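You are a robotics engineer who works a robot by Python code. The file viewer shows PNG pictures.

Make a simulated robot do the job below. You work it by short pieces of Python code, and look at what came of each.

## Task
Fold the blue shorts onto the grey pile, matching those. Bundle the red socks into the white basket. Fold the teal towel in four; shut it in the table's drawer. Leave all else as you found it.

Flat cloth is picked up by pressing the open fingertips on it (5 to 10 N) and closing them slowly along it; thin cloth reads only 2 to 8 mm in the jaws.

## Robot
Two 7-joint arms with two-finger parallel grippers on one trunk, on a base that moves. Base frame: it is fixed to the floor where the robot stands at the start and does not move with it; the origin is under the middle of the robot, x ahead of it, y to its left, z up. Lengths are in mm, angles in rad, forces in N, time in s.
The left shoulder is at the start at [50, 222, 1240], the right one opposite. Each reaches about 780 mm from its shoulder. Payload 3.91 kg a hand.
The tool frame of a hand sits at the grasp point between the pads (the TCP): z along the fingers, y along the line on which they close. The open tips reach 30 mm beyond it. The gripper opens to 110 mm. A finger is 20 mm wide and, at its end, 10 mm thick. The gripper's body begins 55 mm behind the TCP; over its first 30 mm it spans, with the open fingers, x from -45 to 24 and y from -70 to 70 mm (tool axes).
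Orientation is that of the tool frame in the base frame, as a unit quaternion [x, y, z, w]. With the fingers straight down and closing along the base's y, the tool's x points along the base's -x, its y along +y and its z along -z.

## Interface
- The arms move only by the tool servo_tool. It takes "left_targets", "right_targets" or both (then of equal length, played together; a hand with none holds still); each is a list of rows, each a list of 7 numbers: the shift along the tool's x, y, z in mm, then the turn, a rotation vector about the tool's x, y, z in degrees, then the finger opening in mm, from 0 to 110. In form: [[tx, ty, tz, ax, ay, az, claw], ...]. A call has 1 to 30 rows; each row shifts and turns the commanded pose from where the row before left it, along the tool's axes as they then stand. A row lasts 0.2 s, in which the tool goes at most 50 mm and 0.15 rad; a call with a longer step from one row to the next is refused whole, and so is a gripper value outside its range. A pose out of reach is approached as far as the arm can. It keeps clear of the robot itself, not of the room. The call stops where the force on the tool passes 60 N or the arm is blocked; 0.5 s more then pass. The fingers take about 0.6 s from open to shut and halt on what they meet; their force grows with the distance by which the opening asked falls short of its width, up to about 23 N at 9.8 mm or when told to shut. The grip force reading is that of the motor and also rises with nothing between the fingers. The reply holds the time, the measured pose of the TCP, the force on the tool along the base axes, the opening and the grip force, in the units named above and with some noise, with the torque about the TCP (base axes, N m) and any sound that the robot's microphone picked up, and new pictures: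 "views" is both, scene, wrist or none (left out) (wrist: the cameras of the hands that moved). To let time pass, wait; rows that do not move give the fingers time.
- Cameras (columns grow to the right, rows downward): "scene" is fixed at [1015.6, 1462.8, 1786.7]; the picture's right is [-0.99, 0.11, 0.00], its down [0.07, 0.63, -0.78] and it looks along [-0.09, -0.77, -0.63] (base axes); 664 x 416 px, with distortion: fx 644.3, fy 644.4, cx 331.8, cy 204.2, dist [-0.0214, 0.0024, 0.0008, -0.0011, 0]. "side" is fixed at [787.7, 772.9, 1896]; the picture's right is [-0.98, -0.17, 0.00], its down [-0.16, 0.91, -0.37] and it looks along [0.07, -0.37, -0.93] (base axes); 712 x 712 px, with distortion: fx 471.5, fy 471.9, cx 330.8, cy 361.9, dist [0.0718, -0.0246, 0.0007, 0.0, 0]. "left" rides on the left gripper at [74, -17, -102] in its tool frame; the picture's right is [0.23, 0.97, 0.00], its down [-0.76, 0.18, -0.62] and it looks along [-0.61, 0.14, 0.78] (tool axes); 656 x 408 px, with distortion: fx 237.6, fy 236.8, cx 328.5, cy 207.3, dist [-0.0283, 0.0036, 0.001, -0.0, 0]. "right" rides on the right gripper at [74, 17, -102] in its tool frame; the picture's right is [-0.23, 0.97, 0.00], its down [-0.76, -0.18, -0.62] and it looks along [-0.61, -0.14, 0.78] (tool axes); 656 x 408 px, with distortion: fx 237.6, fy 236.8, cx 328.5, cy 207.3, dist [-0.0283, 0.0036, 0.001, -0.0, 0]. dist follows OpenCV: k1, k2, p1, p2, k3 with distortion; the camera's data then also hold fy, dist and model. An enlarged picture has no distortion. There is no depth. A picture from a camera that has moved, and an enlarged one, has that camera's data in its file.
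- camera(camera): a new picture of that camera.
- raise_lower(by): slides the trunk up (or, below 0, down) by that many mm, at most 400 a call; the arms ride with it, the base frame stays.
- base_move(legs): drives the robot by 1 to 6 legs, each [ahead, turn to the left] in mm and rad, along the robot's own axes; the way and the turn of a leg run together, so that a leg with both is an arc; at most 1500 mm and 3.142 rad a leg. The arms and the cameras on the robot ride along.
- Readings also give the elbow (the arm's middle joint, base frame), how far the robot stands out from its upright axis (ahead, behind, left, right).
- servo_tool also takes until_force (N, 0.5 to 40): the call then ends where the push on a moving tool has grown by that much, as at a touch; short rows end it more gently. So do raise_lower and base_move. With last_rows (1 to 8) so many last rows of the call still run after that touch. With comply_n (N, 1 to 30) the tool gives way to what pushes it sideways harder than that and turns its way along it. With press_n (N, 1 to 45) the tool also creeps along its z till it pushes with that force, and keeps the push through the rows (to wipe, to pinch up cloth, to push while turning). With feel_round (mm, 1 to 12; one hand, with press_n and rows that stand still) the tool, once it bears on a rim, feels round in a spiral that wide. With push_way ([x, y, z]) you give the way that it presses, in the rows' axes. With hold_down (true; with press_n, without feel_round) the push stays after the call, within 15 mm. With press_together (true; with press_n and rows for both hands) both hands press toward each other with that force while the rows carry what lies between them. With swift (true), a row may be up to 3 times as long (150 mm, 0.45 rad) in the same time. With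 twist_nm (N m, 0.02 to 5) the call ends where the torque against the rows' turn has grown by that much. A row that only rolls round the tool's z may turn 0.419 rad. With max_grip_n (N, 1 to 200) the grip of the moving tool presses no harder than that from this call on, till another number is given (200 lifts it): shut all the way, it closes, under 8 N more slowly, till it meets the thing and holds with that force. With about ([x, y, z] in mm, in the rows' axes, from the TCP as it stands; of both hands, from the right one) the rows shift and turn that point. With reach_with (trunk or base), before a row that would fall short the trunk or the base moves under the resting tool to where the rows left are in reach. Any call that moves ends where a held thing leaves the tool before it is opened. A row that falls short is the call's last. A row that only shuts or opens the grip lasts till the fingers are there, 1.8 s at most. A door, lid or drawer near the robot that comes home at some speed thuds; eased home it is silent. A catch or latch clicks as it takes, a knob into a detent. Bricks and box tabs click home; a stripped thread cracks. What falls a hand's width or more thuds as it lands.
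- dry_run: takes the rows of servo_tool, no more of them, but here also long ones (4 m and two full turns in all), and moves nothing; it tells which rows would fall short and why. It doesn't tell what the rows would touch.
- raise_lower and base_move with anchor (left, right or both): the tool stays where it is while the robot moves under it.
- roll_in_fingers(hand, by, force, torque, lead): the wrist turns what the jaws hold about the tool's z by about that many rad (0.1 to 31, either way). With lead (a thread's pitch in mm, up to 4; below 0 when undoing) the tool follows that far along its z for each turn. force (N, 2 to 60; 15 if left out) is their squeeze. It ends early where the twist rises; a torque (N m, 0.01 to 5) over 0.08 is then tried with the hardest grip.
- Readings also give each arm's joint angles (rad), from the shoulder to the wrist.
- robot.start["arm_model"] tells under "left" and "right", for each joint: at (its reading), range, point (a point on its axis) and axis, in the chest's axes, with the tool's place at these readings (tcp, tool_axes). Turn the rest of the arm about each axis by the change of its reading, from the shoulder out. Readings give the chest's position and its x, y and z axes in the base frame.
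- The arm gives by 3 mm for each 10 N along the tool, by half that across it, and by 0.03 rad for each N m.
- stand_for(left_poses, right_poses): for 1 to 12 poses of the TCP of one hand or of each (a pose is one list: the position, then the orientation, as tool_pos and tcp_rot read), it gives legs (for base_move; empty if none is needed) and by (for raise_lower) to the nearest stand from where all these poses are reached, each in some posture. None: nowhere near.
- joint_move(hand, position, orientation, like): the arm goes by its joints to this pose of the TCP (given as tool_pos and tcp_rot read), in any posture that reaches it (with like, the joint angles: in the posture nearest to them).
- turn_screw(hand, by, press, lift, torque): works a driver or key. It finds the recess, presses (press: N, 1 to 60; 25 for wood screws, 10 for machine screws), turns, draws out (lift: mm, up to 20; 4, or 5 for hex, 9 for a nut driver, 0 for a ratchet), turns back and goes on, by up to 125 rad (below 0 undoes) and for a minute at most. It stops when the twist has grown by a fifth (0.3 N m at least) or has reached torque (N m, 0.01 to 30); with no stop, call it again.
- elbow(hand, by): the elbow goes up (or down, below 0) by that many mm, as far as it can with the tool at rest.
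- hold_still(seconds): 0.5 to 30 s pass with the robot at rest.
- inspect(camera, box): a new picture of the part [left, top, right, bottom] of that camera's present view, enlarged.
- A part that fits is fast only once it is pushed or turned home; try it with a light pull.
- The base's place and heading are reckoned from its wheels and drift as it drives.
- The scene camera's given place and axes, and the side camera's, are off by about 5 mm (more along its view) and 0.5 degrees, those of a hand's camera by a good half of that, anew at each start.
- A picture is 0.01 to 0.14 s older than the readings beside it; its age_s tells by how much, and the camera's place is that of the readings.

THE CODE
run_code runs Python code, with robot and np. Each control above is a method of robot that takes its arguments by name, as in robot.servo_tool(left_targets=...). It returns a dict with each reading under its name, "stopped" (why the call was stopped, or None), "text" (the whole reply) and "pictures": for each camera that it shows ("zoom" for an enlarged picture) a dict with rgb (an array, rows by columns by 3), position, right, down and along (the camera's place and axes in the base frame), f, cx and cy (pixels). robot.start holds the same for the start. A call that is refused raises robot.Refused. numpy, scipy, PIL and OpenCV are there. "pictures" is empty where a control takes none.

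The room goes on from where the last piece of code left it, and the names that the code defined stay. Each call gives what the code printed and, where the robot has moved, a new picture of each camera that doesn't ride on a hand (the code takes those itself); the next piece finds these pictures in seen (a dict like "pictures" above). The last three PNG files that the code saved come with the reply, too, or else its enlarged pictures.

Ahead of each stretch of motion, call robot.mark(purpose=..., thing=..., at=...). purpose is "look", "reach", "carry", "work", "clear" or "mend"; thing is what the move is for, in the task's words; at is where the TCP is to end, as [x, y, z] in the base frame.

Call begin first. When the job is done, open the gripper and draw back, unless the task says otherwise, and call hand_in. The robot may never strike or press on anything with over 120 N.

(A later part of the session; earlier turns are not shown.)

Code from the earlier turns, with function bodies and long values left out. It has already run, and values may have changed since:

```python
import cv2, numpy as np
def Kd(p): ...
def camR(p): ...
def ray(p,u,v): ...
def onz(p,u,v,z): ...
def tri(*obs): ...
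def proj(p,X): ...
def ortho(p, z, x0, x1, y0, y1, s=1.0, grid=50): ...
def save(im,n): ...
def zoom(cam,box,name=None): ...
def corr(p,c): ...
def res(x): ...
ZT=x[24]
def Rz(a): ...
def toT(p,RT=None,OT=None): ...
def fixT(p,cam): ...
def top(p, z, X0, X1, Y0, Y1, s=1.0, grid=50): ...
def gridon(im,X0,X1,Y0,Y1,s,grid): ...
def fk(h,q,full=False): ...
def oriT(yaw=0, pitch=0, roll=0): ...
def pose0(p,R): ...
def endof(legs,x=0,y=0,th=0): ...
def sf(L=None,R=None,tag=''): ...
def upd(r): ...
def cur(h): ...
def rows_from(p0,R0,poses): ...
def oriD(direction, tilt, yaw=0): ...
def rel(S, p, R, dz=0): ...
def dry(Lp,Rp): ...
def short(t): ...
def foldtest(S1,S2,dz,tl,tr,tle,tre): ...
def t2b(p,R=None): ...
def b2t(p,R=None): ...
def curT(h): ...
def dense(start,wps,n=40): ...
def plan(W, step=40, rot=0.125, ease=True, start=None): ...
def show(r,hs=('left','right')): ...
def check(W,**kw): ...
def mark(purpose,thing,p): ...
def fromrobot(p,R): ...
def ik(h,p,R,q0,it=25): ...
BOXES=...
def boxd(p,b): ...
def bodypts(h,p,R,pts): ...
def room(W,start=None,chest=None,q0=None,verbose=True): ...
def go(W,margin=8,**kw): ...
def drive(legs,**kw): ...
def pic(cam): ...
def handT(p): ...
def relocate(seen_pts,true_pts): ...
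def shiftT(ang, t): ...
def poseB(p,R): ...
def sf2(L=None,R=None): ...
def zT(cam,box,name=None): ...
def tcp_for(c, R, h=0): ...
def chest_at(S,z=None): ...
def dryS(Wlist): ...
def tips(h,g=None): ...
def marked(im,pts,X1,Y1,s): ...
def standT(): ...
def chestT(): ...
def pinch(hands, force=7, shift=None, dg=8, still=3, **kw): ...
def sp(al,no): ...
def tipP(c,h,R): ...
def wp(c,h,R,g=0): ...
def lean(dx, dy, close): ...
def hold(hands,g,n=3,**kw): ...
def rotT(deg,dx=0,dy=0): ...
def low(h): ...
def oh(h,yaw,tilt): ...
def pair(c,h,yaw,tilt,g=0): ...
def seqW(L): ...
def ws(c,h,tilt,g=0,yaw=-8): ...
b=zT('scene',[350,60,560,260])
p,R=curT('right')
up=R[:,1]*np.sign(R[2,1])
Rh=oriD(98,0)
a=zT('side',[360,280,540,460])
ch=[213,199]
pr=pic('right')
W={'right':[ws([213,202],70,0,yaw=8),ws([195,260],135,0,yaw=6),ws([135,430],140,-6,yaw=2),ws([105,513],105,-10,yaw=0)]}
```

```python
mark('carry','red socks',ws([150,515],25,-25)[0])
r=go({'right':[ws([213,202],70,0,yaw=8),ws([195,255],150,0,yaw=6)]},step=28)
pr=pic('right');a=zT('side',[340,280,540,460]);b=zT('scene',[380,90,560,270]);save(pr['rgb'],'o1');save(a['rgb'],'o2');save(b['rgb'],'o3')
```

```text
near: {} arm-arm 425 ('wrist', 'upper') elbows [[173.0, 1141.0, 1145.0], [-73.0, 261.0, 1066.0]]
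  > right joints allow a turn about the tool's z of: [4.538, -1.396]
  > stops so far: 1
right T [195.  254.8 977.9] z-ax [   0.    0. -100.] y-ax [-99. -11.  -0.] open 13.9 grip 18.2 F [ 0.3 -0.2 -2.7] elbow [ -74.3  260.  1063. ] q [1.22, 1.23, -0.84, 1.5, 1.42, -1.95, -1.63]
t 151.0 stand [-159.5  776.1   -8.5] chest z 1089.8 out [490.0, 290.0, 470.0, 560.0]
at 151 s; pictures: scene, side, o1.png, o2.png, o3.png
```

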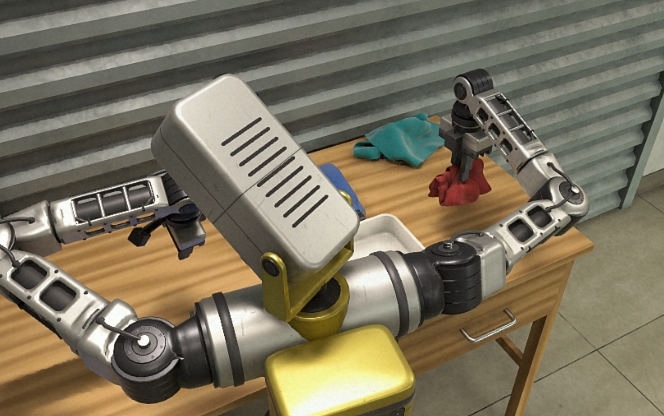

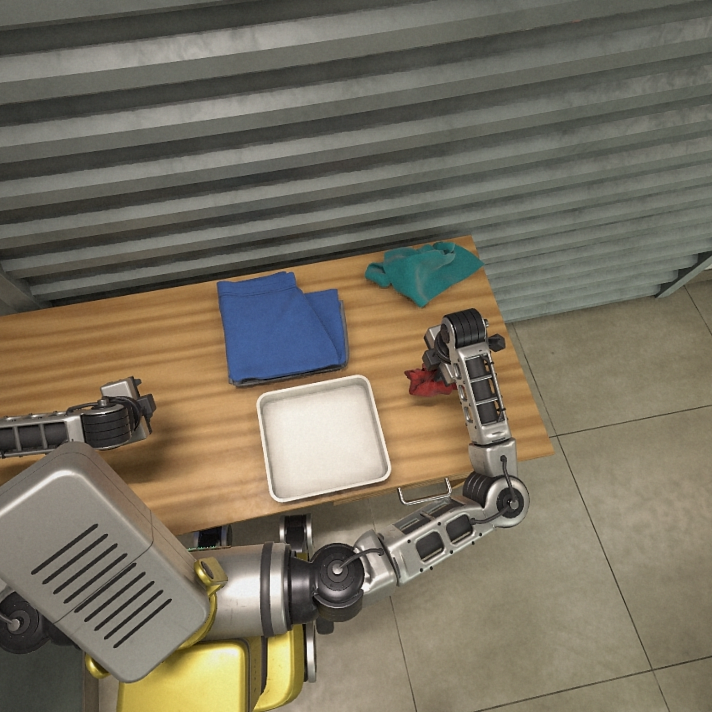

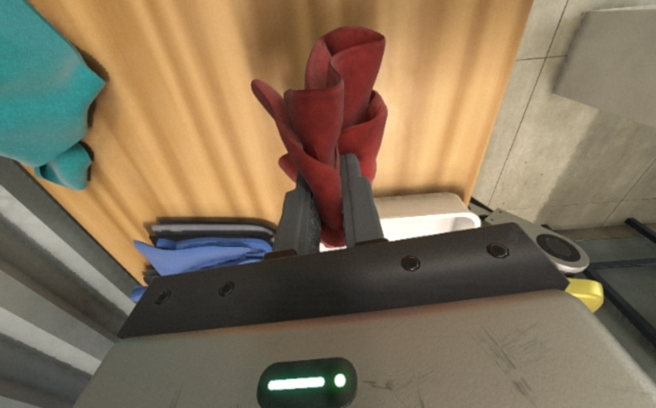

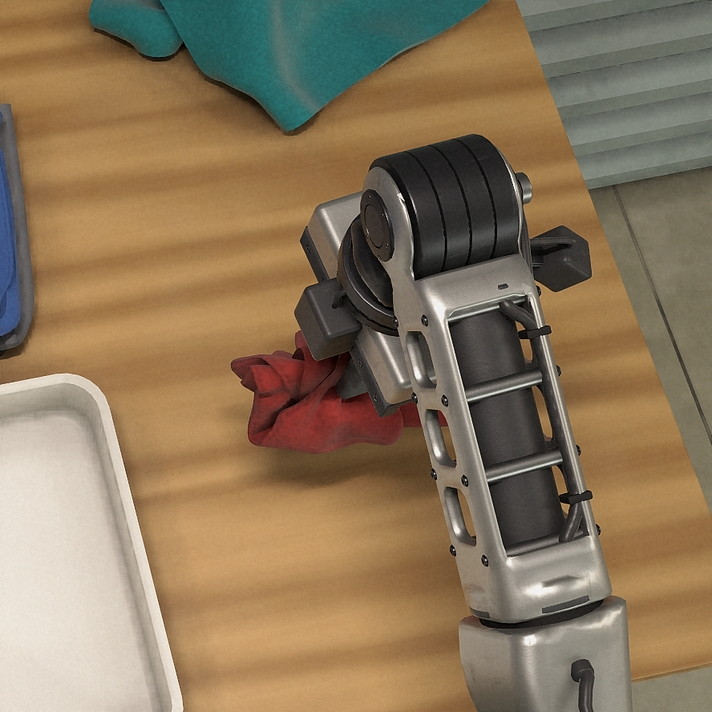

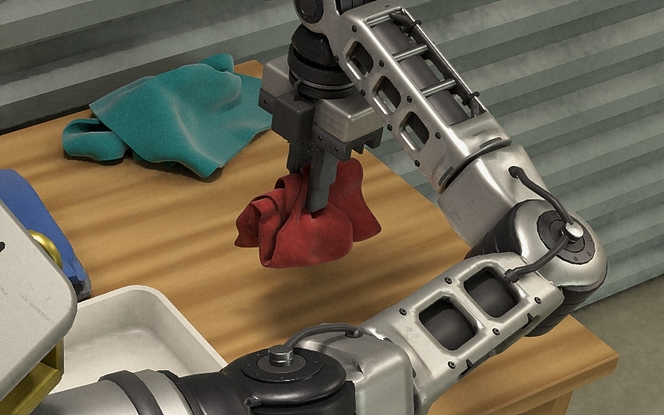

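```python
BOXES.pop('basket')
BOXES.update({'bF':([12,381,ZT],[20,649,ZT+54]),'bB':([257,381,ZT],[265,649,ZT+54]),'bR':([12,381,ZT],[265,389,ZT+54]),'bL':([12,641,ZT],[265,649,ZT+54])})
W={'right':[ws([140,400],150,-6,yaw=3),ws([92,505],128,-12,yaw=0),ws([88,515],84,-16,yaw=0),ws([118,515],52,-22,yaw=0),ws([160,515],26,-27,yaw=0)]}
mark('carry','red socks',W['right'][-1][0])
r=go(W,step=28,margin=3)
pr=pic('right');save(pr['rgb'],'o1')
p,R=curT('right');up=R[:,1]*np.sign(R[2,1])
W={'right':[(p+up*5+[0,0,1],R,26),(p+up*10+[2,0,5],R,40),(p+up*10-R[:,2]*35+[10,0,16],R,46),(p+[35,-10,110],oh('right',0,-10),56)]}
mark('clear','red socks',W['right'][-1][0]);r=go(W,step=18,margin=3)
pr=pic('right');save(pr['rgb'],'o2');a=zT('side',[240,340,420,520]);save(a['rgb'],'o3')
```

```text
near: {('right', 'pile'): (32, 'hand'), ('right', 'bB'): (9, 'hand')} arm-arm 238 ('palm', 'wrist') elbows [[174.0, 1140.0, 1145.0], [41.0, 327.0, 1015.0]]
  > right joints allow a turn about the tool's z of: [3.84, -2.269]
  > stops so far: 1
right T [174.4 515.1 854.8] z-ax [-45.  -0. -89.] y-ax [-89.   0.  45.] open 13.6 grip 18.2 F [0.5 1.6 0.3] elbow [  47.   322.4 1047. ] q [1.38, 0.78, -1.53, 1.73, 1.76, -1.83, -0.74]
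t 154.7 stand [-159.6  776.2   -8.5] chest z 1089.2 out [510.0, 290.0, 470.0, 480.0]
near: {('right', 'pile'): (58, 'hand'), ('right', 'bB'): (42, 'hand')} arm-arm 240 ('palm', 'palm') elbows [[174.0, 1140.0, 1144.0], [36.0, 311.0, 1097.0]]
  > right joints allow a turn about the tool's z of: [3.84, -2.269]
  > stops so far: 1
right T [210.3 504.1 965. ] z-ax [-18.   0. -98.] y-ax [-98.   0.  18.] open 54.6 grip 0.0 F [ 0.7  1.4 -0.3] elbow [  32.9  309.4 1119. ] q [1.71, 0.85, -1.54, 1.8, 1.82, -1.79, -0.74]
t 156.7 stand [-159.4  776.1   -8.5] chest z 1090.0 out [490.0, 290.0, 470.0, 500.0]
at 157 s; pictures: scene, side, o1.png, o2.png, o3.png
```

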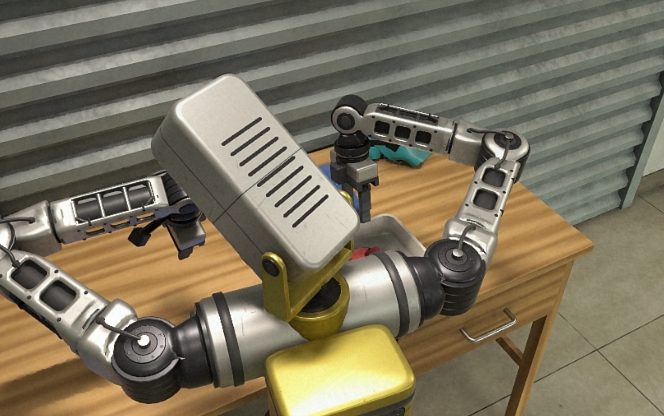

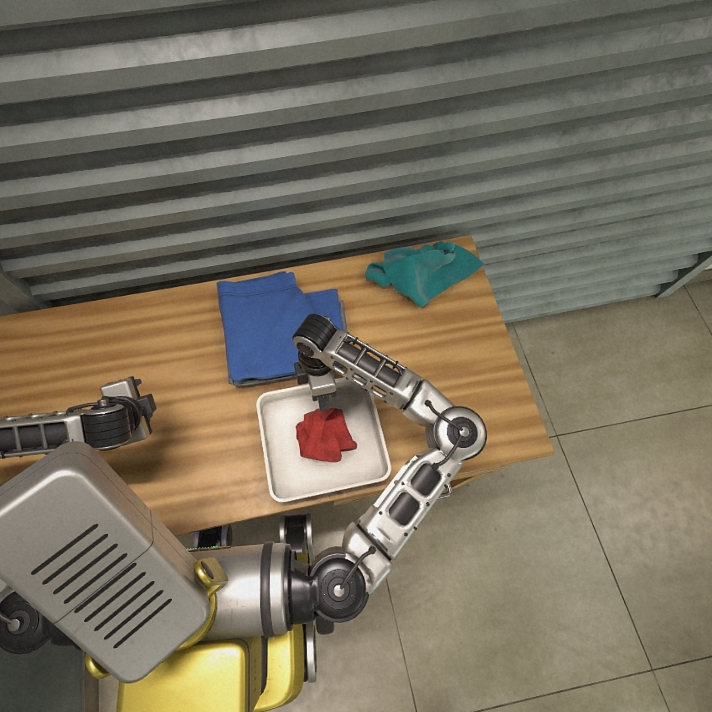

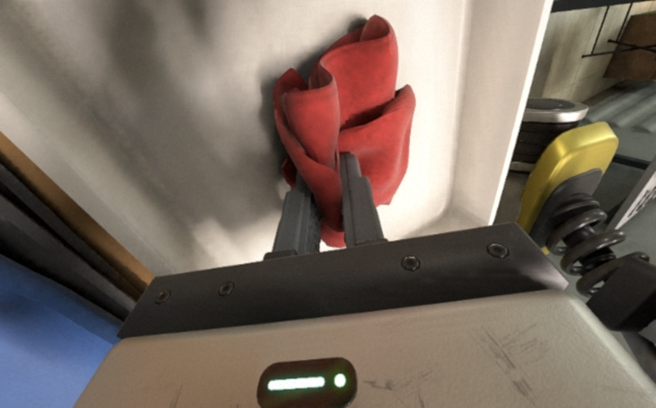

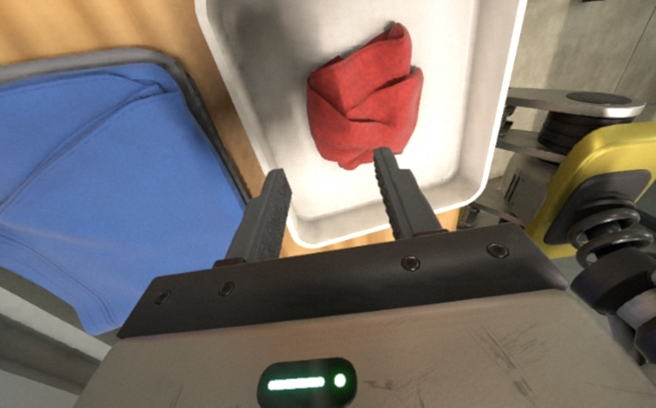

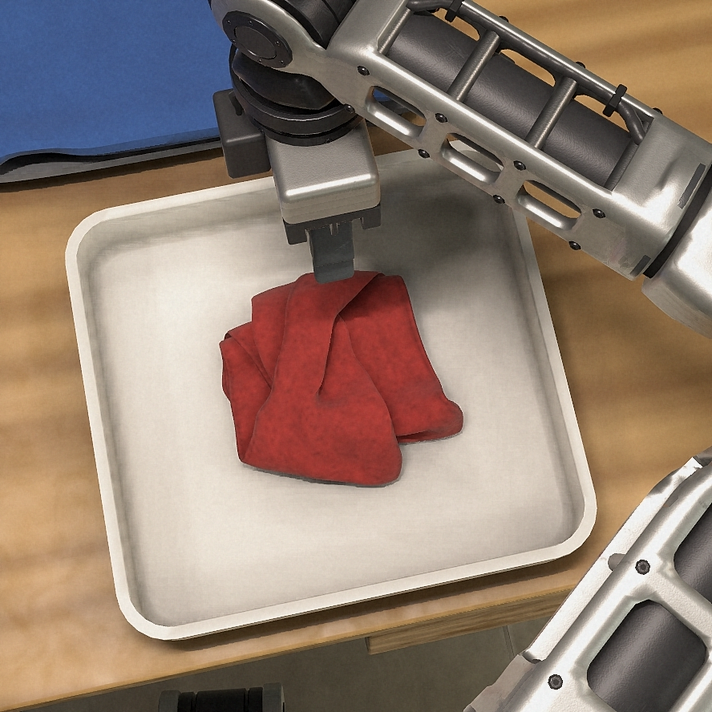

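```python
a=zT('side',[360,222,490,322],'tw2');b=zT('scene',[346,104,464,176],'tw3')
save(a['rgb'],'o1');save(b['rgb'],'o2');save(top(a,ZT+15,400,640,-30,340,s=2.6),'o3')
```

```text
at 157 s; pictures: o1.png, o2.png, o3.png
```

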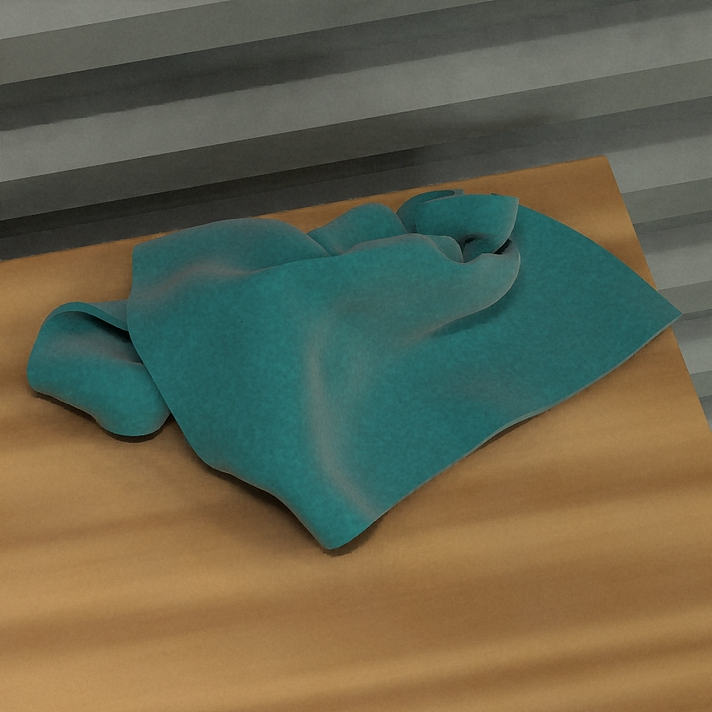

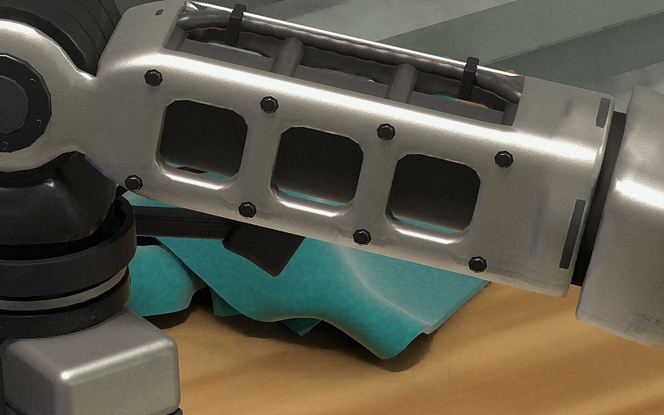

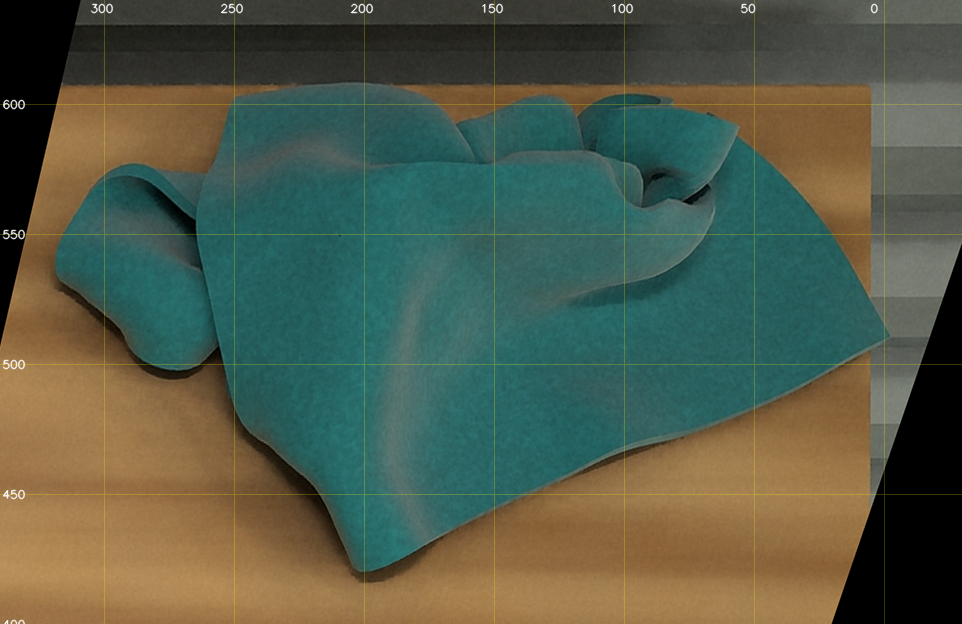

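```python
RB=oriD(-31,42)
W={'right':[(tipP([300,370],135,lean(15,-5,35)),lean(15,-5,35),60),(tipP([405,218],70,RB),RB,64)]}
mark('reach','teal towel',tcp_for([445,195],RB,4))
r=go(W,step=42,rot=0.14)
pr=pic('right');c=zT('right',[200,40,460,200],'twr');b=zT('scene',[346,104,464,176],'tw3');save(pr['rgb'],'o1');save(c['rgb'],'o2');save(b['rgb'],'o3')
```

```text
near: {} arm-arm 264 ('palm', 'palm') elbows [[174.0, 1140.0, 1145.0], [-8.0, 284.0, 1069.0]]
  > right joints allow a turn about the tool's z of: [2.269, -4.014]
  > stops so far: 1
right T [387.  228.5 892.7] z-ax [ 57. -34. -74.] y-ax [52. 86.  0.] open 63.5 grip 0.1 F [ 1.7  3.6 -0.1] elbow [  -8.9  283.7 1068. ] q [1.46, 1.02, -1.59, 1.27, 1.01, -0.9, 0.86]
t 160.7 stand [-159.4  776.1   -8.5] chest z 1087.0 out [660.0, 290.0, 470.0, 520.0]
at 161 s; pictures: scene, side, o1.png, o2.png, o3.png
```

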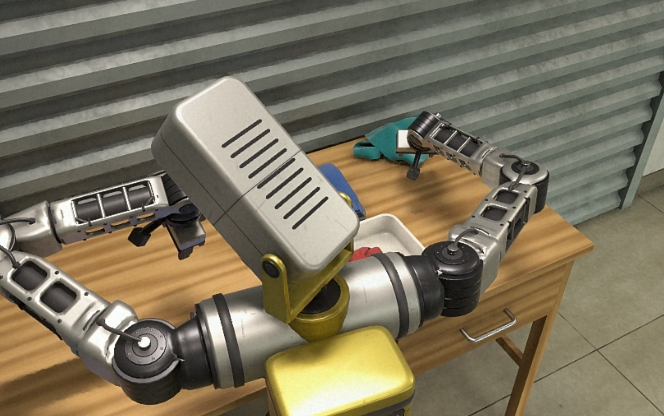

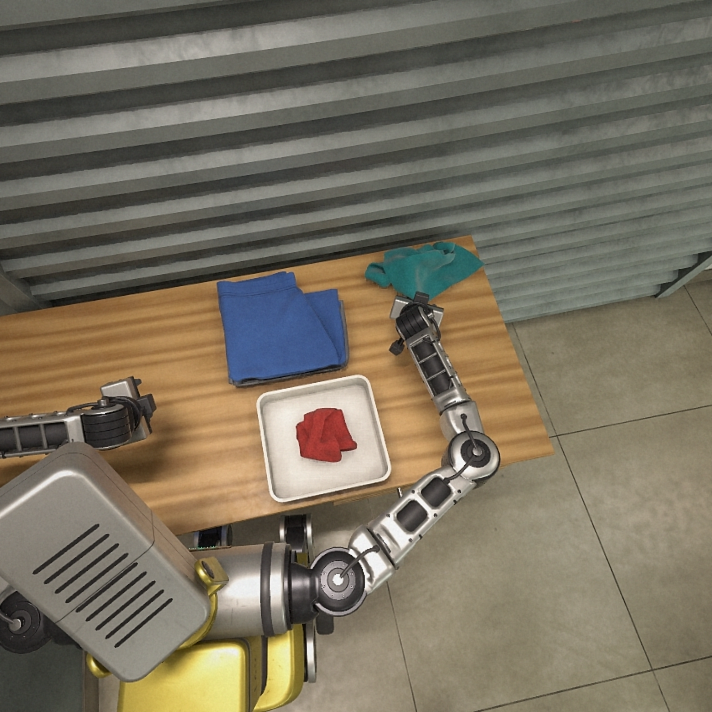

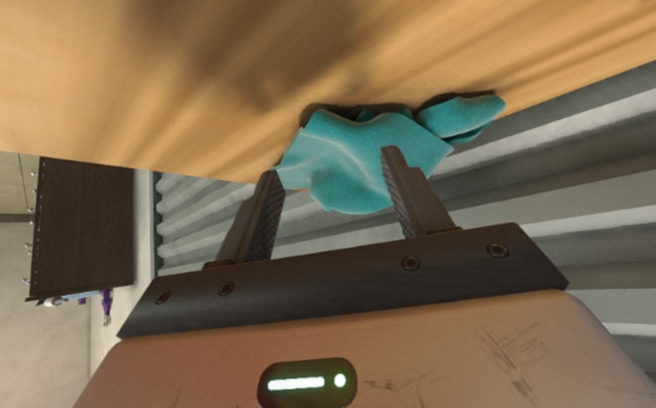

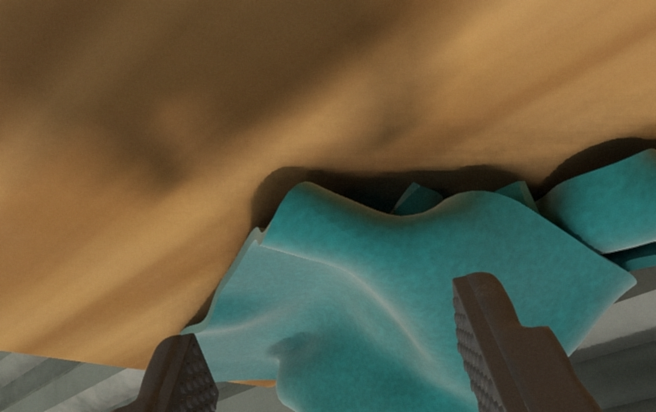

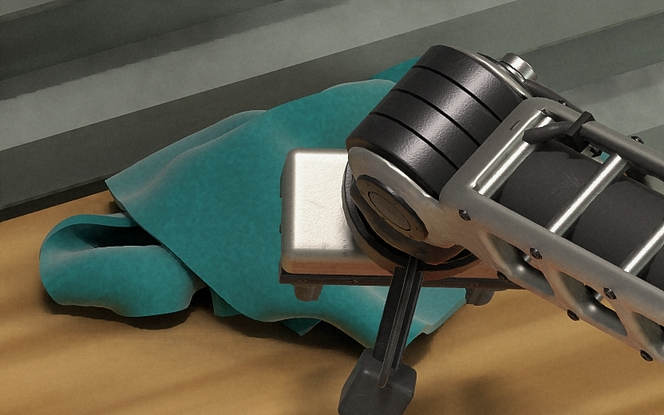

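```python
def bright(im,g=0.6): return (255*(im/255.)**g).astype(np.uint8)
c1=zT('right',[280,85,390,155]);c2=zT('right',[350,85,460,155]);c3=zT('right',[400,75,520,165])
for i,c in enumerate((c1,c2,c3)): save(bright(c['rgb'][::-1,::-1]),'o%d'%(i+1))
```

```text
at 161 s; pictures: o1.png, o2.png, o3.png
```

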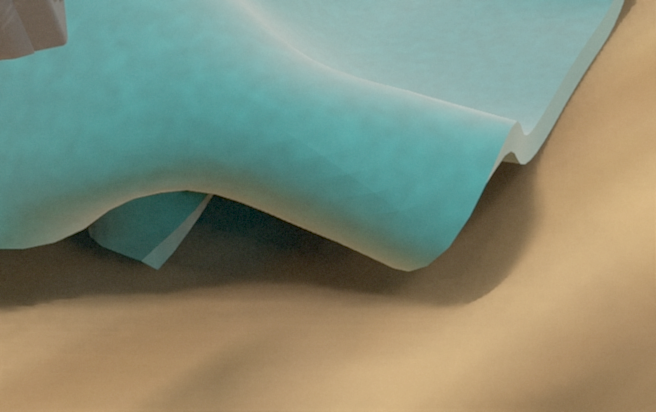

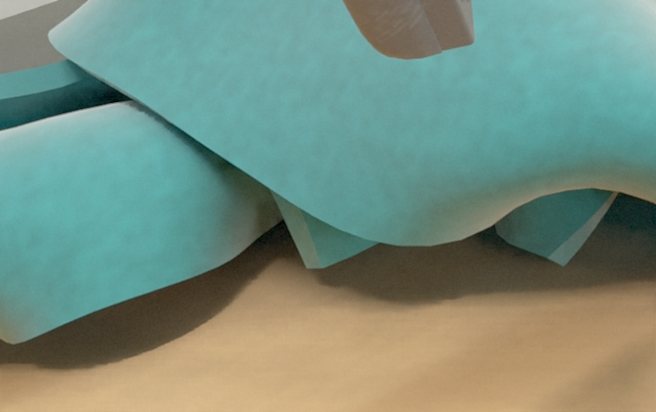

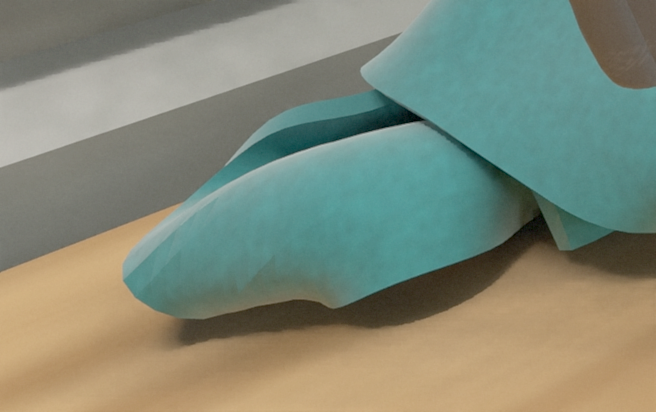

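```python
mark('reach','teal towel',tcp_for([460,180],RB,4))
r=drive([[0,np.radians(24)]],anchor='right')
pr=pic('right');R_=handT(pr)
im0=top(handT(zoom('right',[0,0,656,408])),ZT,200,660,-60,420,s=1.5)
s_=zT('side',[340,220,560,440]);save(np.hstack([im0,top(s_,ZT,200,660,-60,420,s=1.5)]),'o1');save(pr['rgb'],'o2')
pl=pic('left');save(top(handT(pl),ZT,-60,660,600,1420,s=1.0),'o3')
```

```text
> stops so far: 1
left T [ 175.5 1026.1 1000.4] z-ax [ 43.  25. -87.] y-ax [75. 44. 50.] open 59.8 grip 0.0 F [ 1.1  1.7 -0.2] elbow [ -11.2 1247.4 1143. ] q [1.8, 0.74, -1.5, 2.28, 1.33, -1.73, 0.16]
right T [397.4 239.  892.5] z-ax [ 58. -33. -74.] y-ax [50. 87.  0.] open 63.5 grip 0.1 F [ 1.5  3.4 -1. ] elbow [   5.1  284.1 1094. ] q [1.39, 1.75, -1.61, 1.6, 1.02, -0.83, 0.94]
t 165.1 stand [-159.4  776.1   16.6] chest z 1089.2 out [440.0, 290.0, 470.0, 720.0]
at 165 s; pictures: scene, side, o1.png, o2.png, o3.png
```

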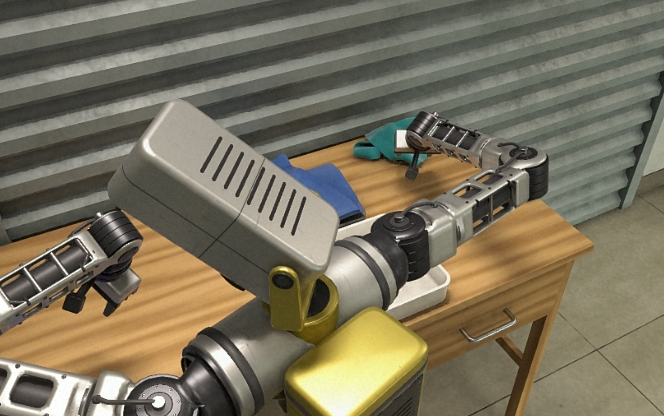

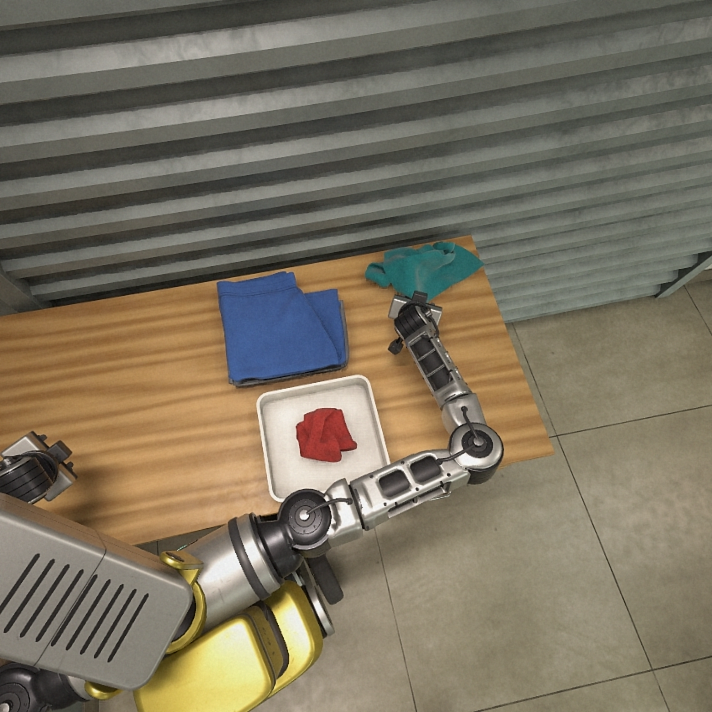

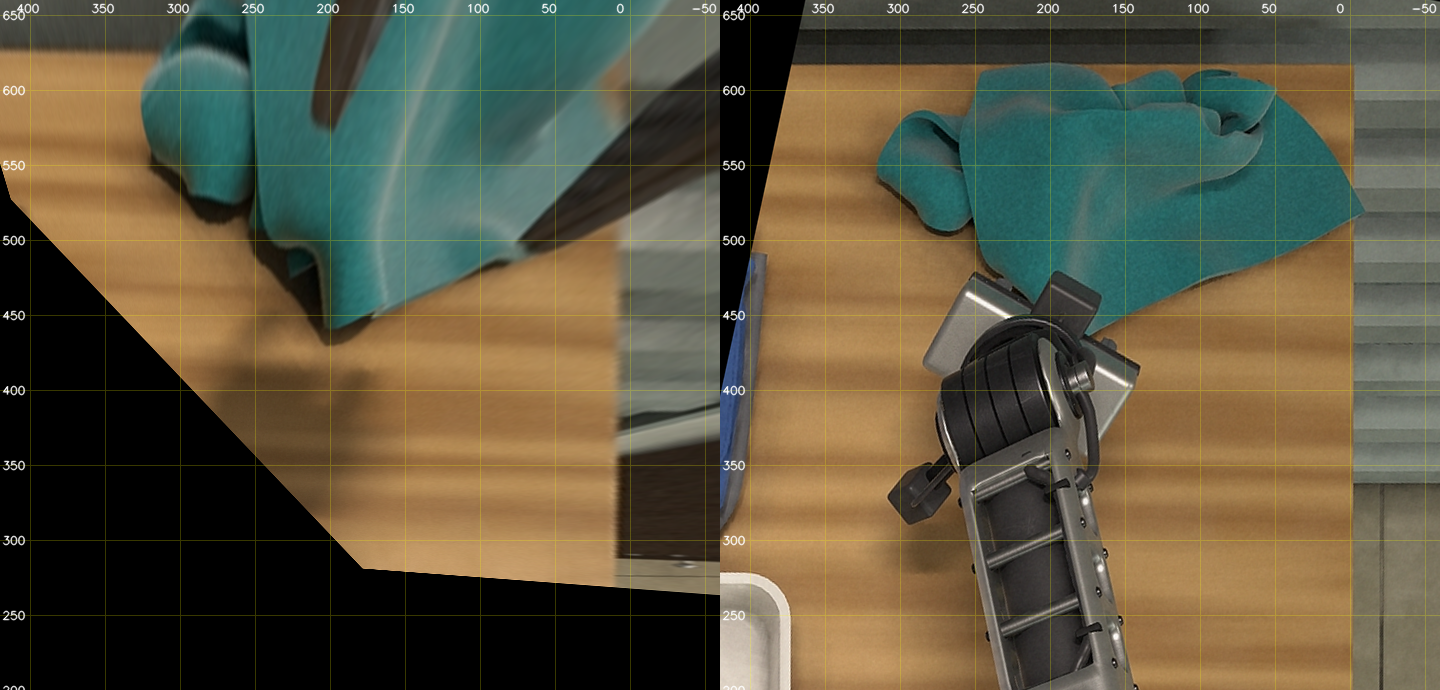

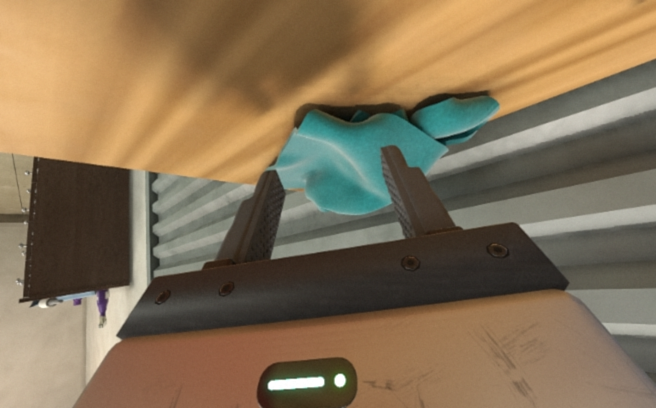

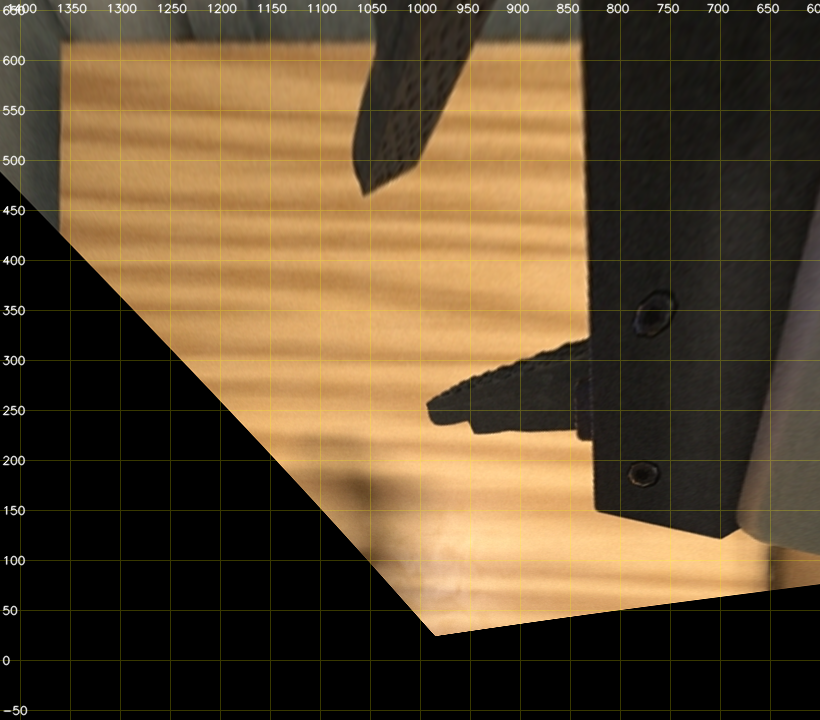

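```python
rotT(-0.5,-4,-5)
RB=oriD(-20,35);cB=[464,166]
mark('reach','teal towel',tcp_for(cB,RB,5))
r=go({'right':[(tcp_for([448,178],RB,48),RB,60),(tcp_for(cB,RB,13),RB,60)]},step=22,margin=3)
mark('work','teal towel',tcp_for(cB,RB,4))
r=pinch(['right'],force=6,dg=8,still=4)
pr=pic('right');save(pr['rgb'],'o1')
c0=np.mean(tips('right'),0)[:2];print(c0)
```

```text
stand [-163.4  771.1   16.1]
near: {('right', 'table'): (56, 'cam')} arm-arm 441 ('wrist', 'upper') elbows [[-12.0, 1241.0, 1143.0], [94.0, 313.0, 1070.0]]
  > right joints allow a turn about the tool's z of: [2.967, -2.967]
  > stops so far: 1
right T [455.3 169.6 845.9] z-ax [ 54. -20. -82.] y-ax [34. 94.  0.] open 60.8 grip 0.0 F [ 2.1  1.9 -0.4] elbow [  93.1  312.2 1069. ] q [1.29, 1.4, -1.59, 0.82, 1.71, -0.71, 0.05]
t 166.9 stand [-163.6  771.2   16.1] chest z 1089.2 out [470.0, 290.0, 470.0, 800.0]
  > left_mean force: [2.0, -0.46, -0.22]
  > right_mean force: [2.43, 1.46, 1.88]
  > right joints allow a turn about the tool's z of: [2.967, -2.967]
  > stops so far: 1
right T [462.7 166.8 836.6] z-ax [ 55. -19. -82.] y-ax [34. 94.  1.] open 4.7 grip 17.1 F [-3.1  2.8  4.8] elbow [ 105.9  321.4 1061. ] q [1.25, 1.34, -1.57, 0.71, 1.79, -0.7, -0.03]
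t 170.6 stand [-164.1  771.8   16.1] chest z 1089.2 out [460.0, 290.0, 470.0, 790.0]
right tip low z over table 4.4
[479.1 161. ]
at 171 s; pictures: scene, side, o1.png
```

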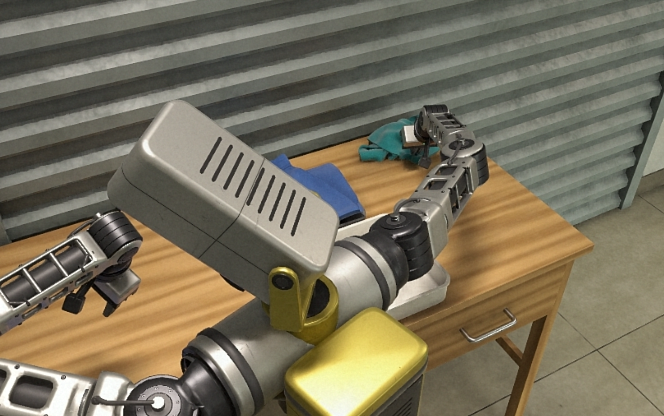

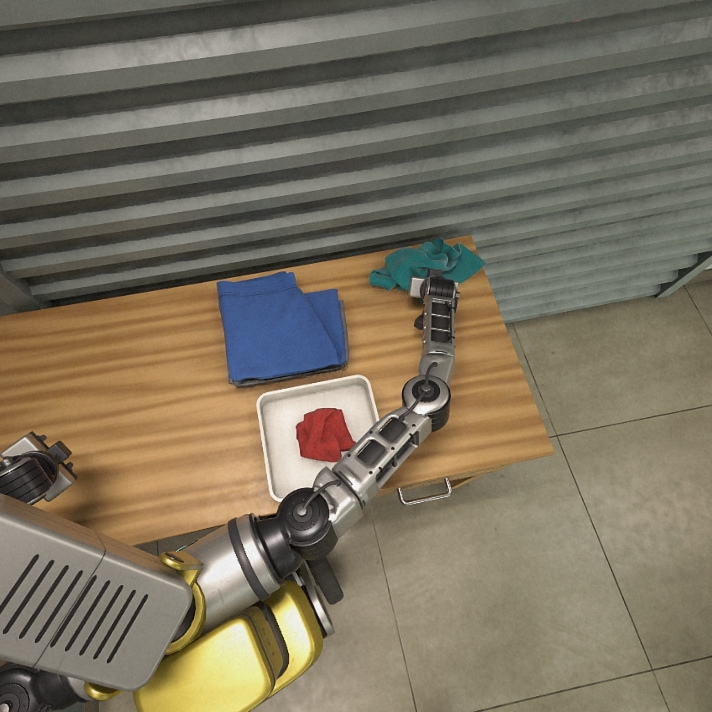

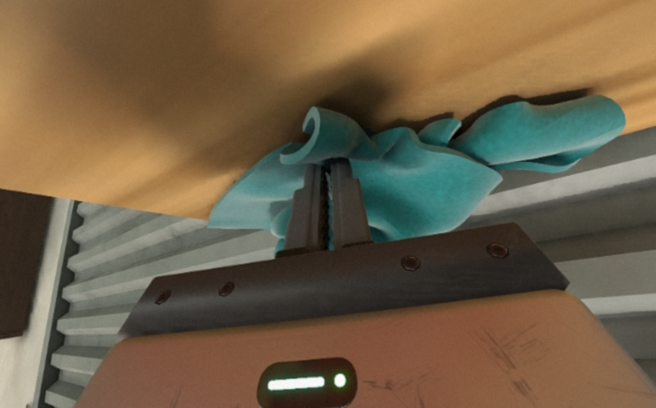

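```python
W={'right':[wp([450,165],45,RB),wp([330,182],62,oriD(-18,35)),wp([200,198],40,oriD(-15,35)),wp([165,202],16,oriD(-15,35))]}
mark('work','teal towel',W['right'][-1][0])
r=go(W,step=28)
pr=pic('right');a=zT('side',[340,240,570,470]);b=zT('scene',[370,110,600,270]);save(pr['rgb'],'o1');save(top(a,ZT+8,60,620,-40,400,s=1.5),'o2');save(b['rgb'],'o3')
```

```text
near: {('right', 'table'): (54, 'cam')} arm-arm 451 ('wrist', 'upper') elbows [[-12.0, 1242.0, 1143.0], [-205.0, 316.0, 1122.0]]
  > right joints allow a turn about the tool's z of: [2.967, -2.967]
  > stops so far: 1
right T [148.3 206.3 842.4] z-ax [ 55. -15. -82.] y-ax [27. 96.  0.] open 4.3 grip 16.2 F [ 1.9  3.8 -0.8] elbow [-202.3  315.2 1126. ] q [1.38, 2.45, -1.88, 1.95, 1.52, -0.51, 0.05]
t 173.8 stand [-163.5  771.2   16.1] chest z 1089.7 out [440.0, 290.0, 470.0, 670.0]
at 174 s; pictures: scene, side, o1.png, o2.png, o3.png
```

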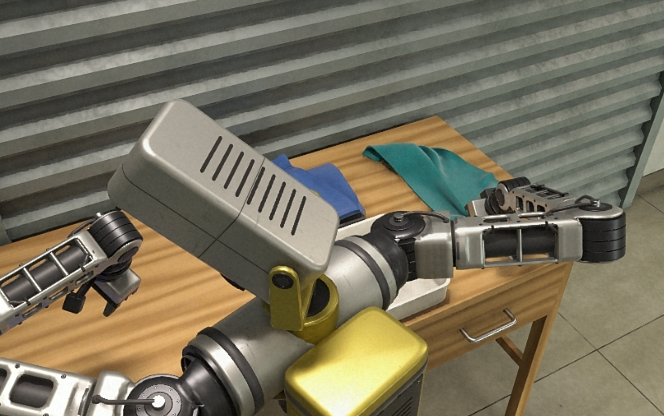

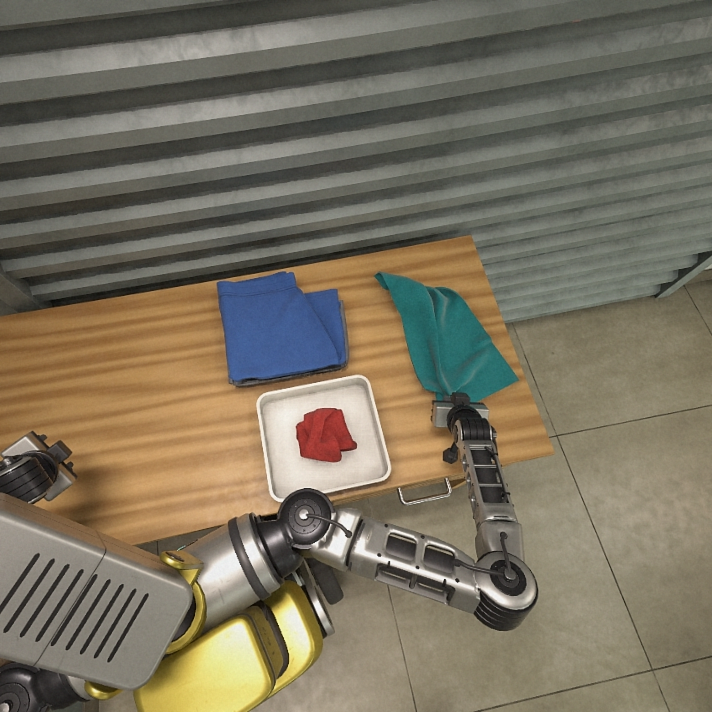

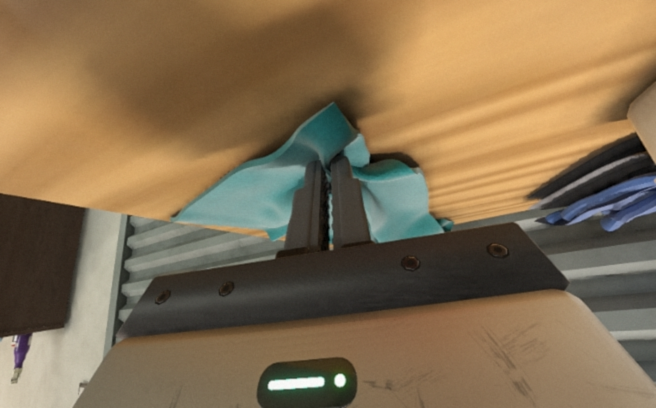

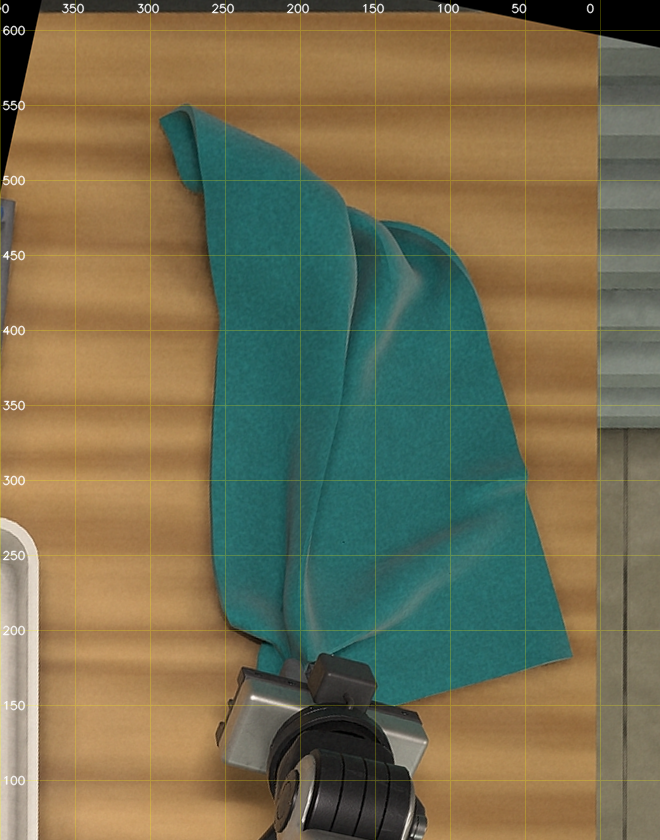

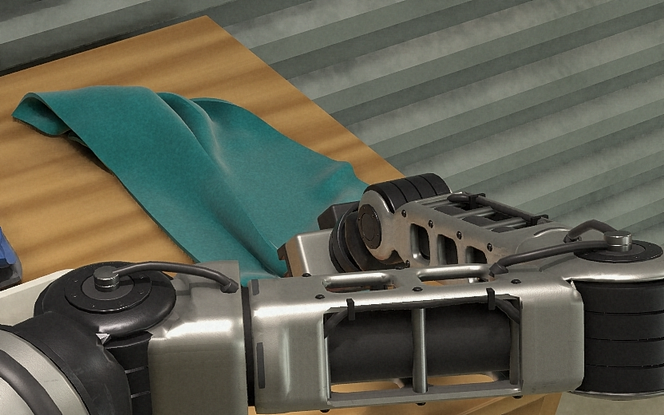

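```python
c1=zT('right',[240,70,450,230]);save(bright(c1['rgb'][::-1,::-1]),'o1');R_=handT(pr)
for n,uv in(('corner by grip',(333,102)),('A',(172,217))):
    print(n,[onz(R_,*uv,ZT+z) for z in(3,10,20)])
print(np.mean(tips('right'),0))
a=zT('side',[365,255,465,355]);save(bright(a['rgb']),'o2');b=zT('scene',[352,130,452,192]);save(bright(b['rgb']),'o3')
```

```text
corner by grip [array([125.9, 224.4, 805. ]), array([118.3, 227. , 812. ]), array([107.4, 230.6, 822. ])]
A [array([175.1,  22. , 805. ]), array([163.2,  42.1, 812. ]), array([146.2,  70.9, 822. ])]
[164.8 201.7 817.7]
at 174 s; pictures: o1.png, o2.png, o3.png
```

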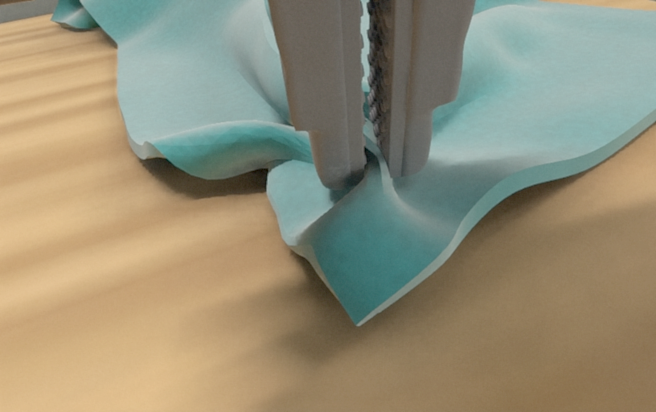

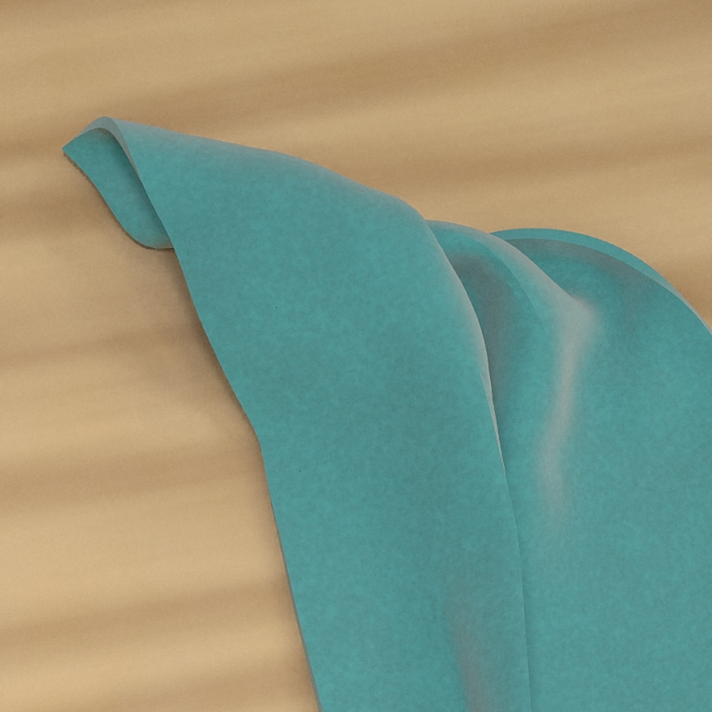

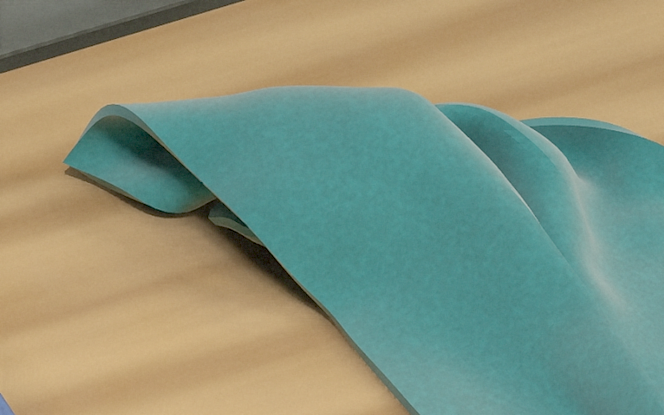

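```python
W={'right':[wp([190,205],110,oriD(-12,35)),wp([260,225],330,oriD(0,42)),wp([300,330],530,oriD(15,52)),wp([335,620],575,oriD(42,58)),wp([320,900],560,oriD(66,60))],
   'left':[(curT('left')[0],curT('left')[1],60),([175,1060,1000],lean(20,8,-60),60),([170,1110,1000],lean(20,-3,-55),60),([160,1160,990],oriD(-48,30),60),([150,1200,980],oriD(-48,38),60)]}
print(check(W));d,aa,qs=room(W);print(qs)
```

```text
(29, 'right hand would fall short: row 28, 29 (row 28: joint 2 at its end (1 is at the shoulder); short by 40.0 mm and 0.052 rad; another posture of the arm reaches the last pose)')
near: {('left', 'left wall'): (33, 'elbow')} arm-arm 470 ('palm', 'hand') elbows [[-214.0, 1295.0, 1091.0], [159.0, 482.0, 1279.0]]
{'left': array([ 1.5,  1.5, -1.4,  1.9,  2.1, -1.2, -0.8]), 'right': array([-0.8,  2.6,  1.7,  1.3,  2. , -1.1,  0.2])}
at 174 s; pictures: scene, side
```

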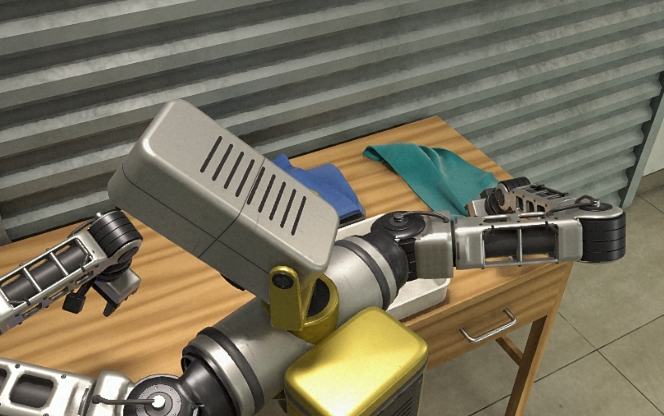

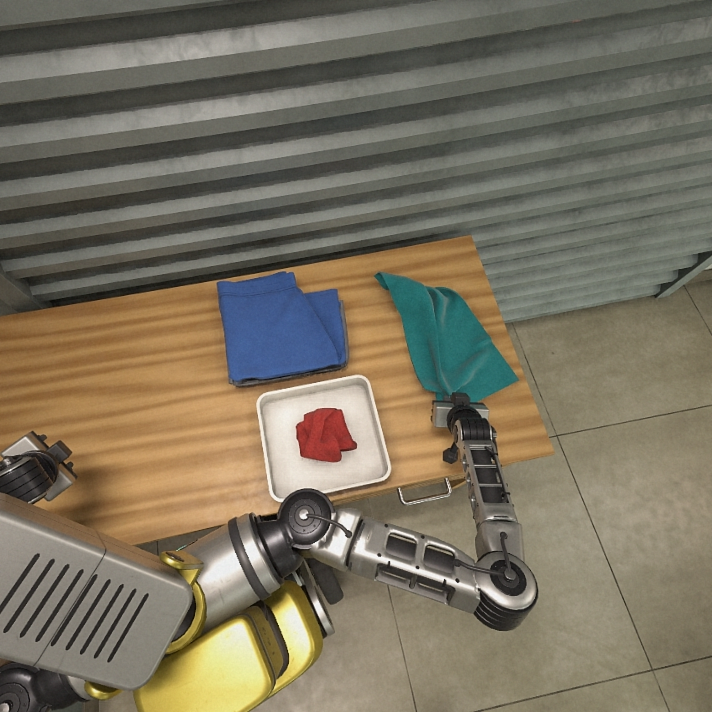

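```python
tail=[wp([335,620],575,oriD(42,58)),wp([320,900],560,oriD(66,60))]
tail2=[wp([320,880],350,oriD(70,45)),wp([300,780],200,oriD(72,35)),wp([200,780],20,oriD(75,25))]
cands={'a':[wp([240,205],70,oriD(-15,35)),wp([360,215],190,oriD(-15,38)),wp([400,250],380,oriD(-8,45)),wp([370,380],545,oriD(12,54))],
'b':[wp([260,205],60,oriD(-15,35)),wp([400,215],170,oriD(-20,40)),wp([420,260],380,oriD(-15,50)),wp([390,400],545,oriD(5,58))],
'c':[wp([230,210],80,oriD(-10,30)),wp([340,230],230,oriD(0,35)),wp([380,280],420,oriD(10,45)),wp([370,400],545,oriD(20,54))]}
for k,v in cands.items():
    t=robot.dry_run(right_targets=plan({'right':v+tail+tail2},step=90,rot=0.3,ease=False)[0]['right'])['text']
    d,aa,qs=room({'right':v+tail});print(k,short(t),qs['right'])
```

```text
near: {} arm-arm 241 ('wrist', 'hand') elbows [[-12.0, 1241.0, 1144.0], [208.0, 569.0, 1232.0]]
a every row is in reach [ 2.   0.3 -0.8  1.2  1.5 -1.5  0.2]
near: {} arm-arm 241 ('wrist', 'hand') elbows [[-12.0, 1241.0, 1144.0], [213.0, 584.0, 1222.0]]
b every row is in reach [ 2.   0.3 -0.7  1.2  1.4 -1.6  0.2]
near: {} arm-arm 241 ('wrist', 'hand') elbows [[-12.0, 1241.0, 1144.0], [207.0, 567.0, 1234.0]]
c every row is in reach [ 2.   0.3 -0.8  1.2  1.5 -1.5  0.2]
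at 174 s; pictures: scene, side
```

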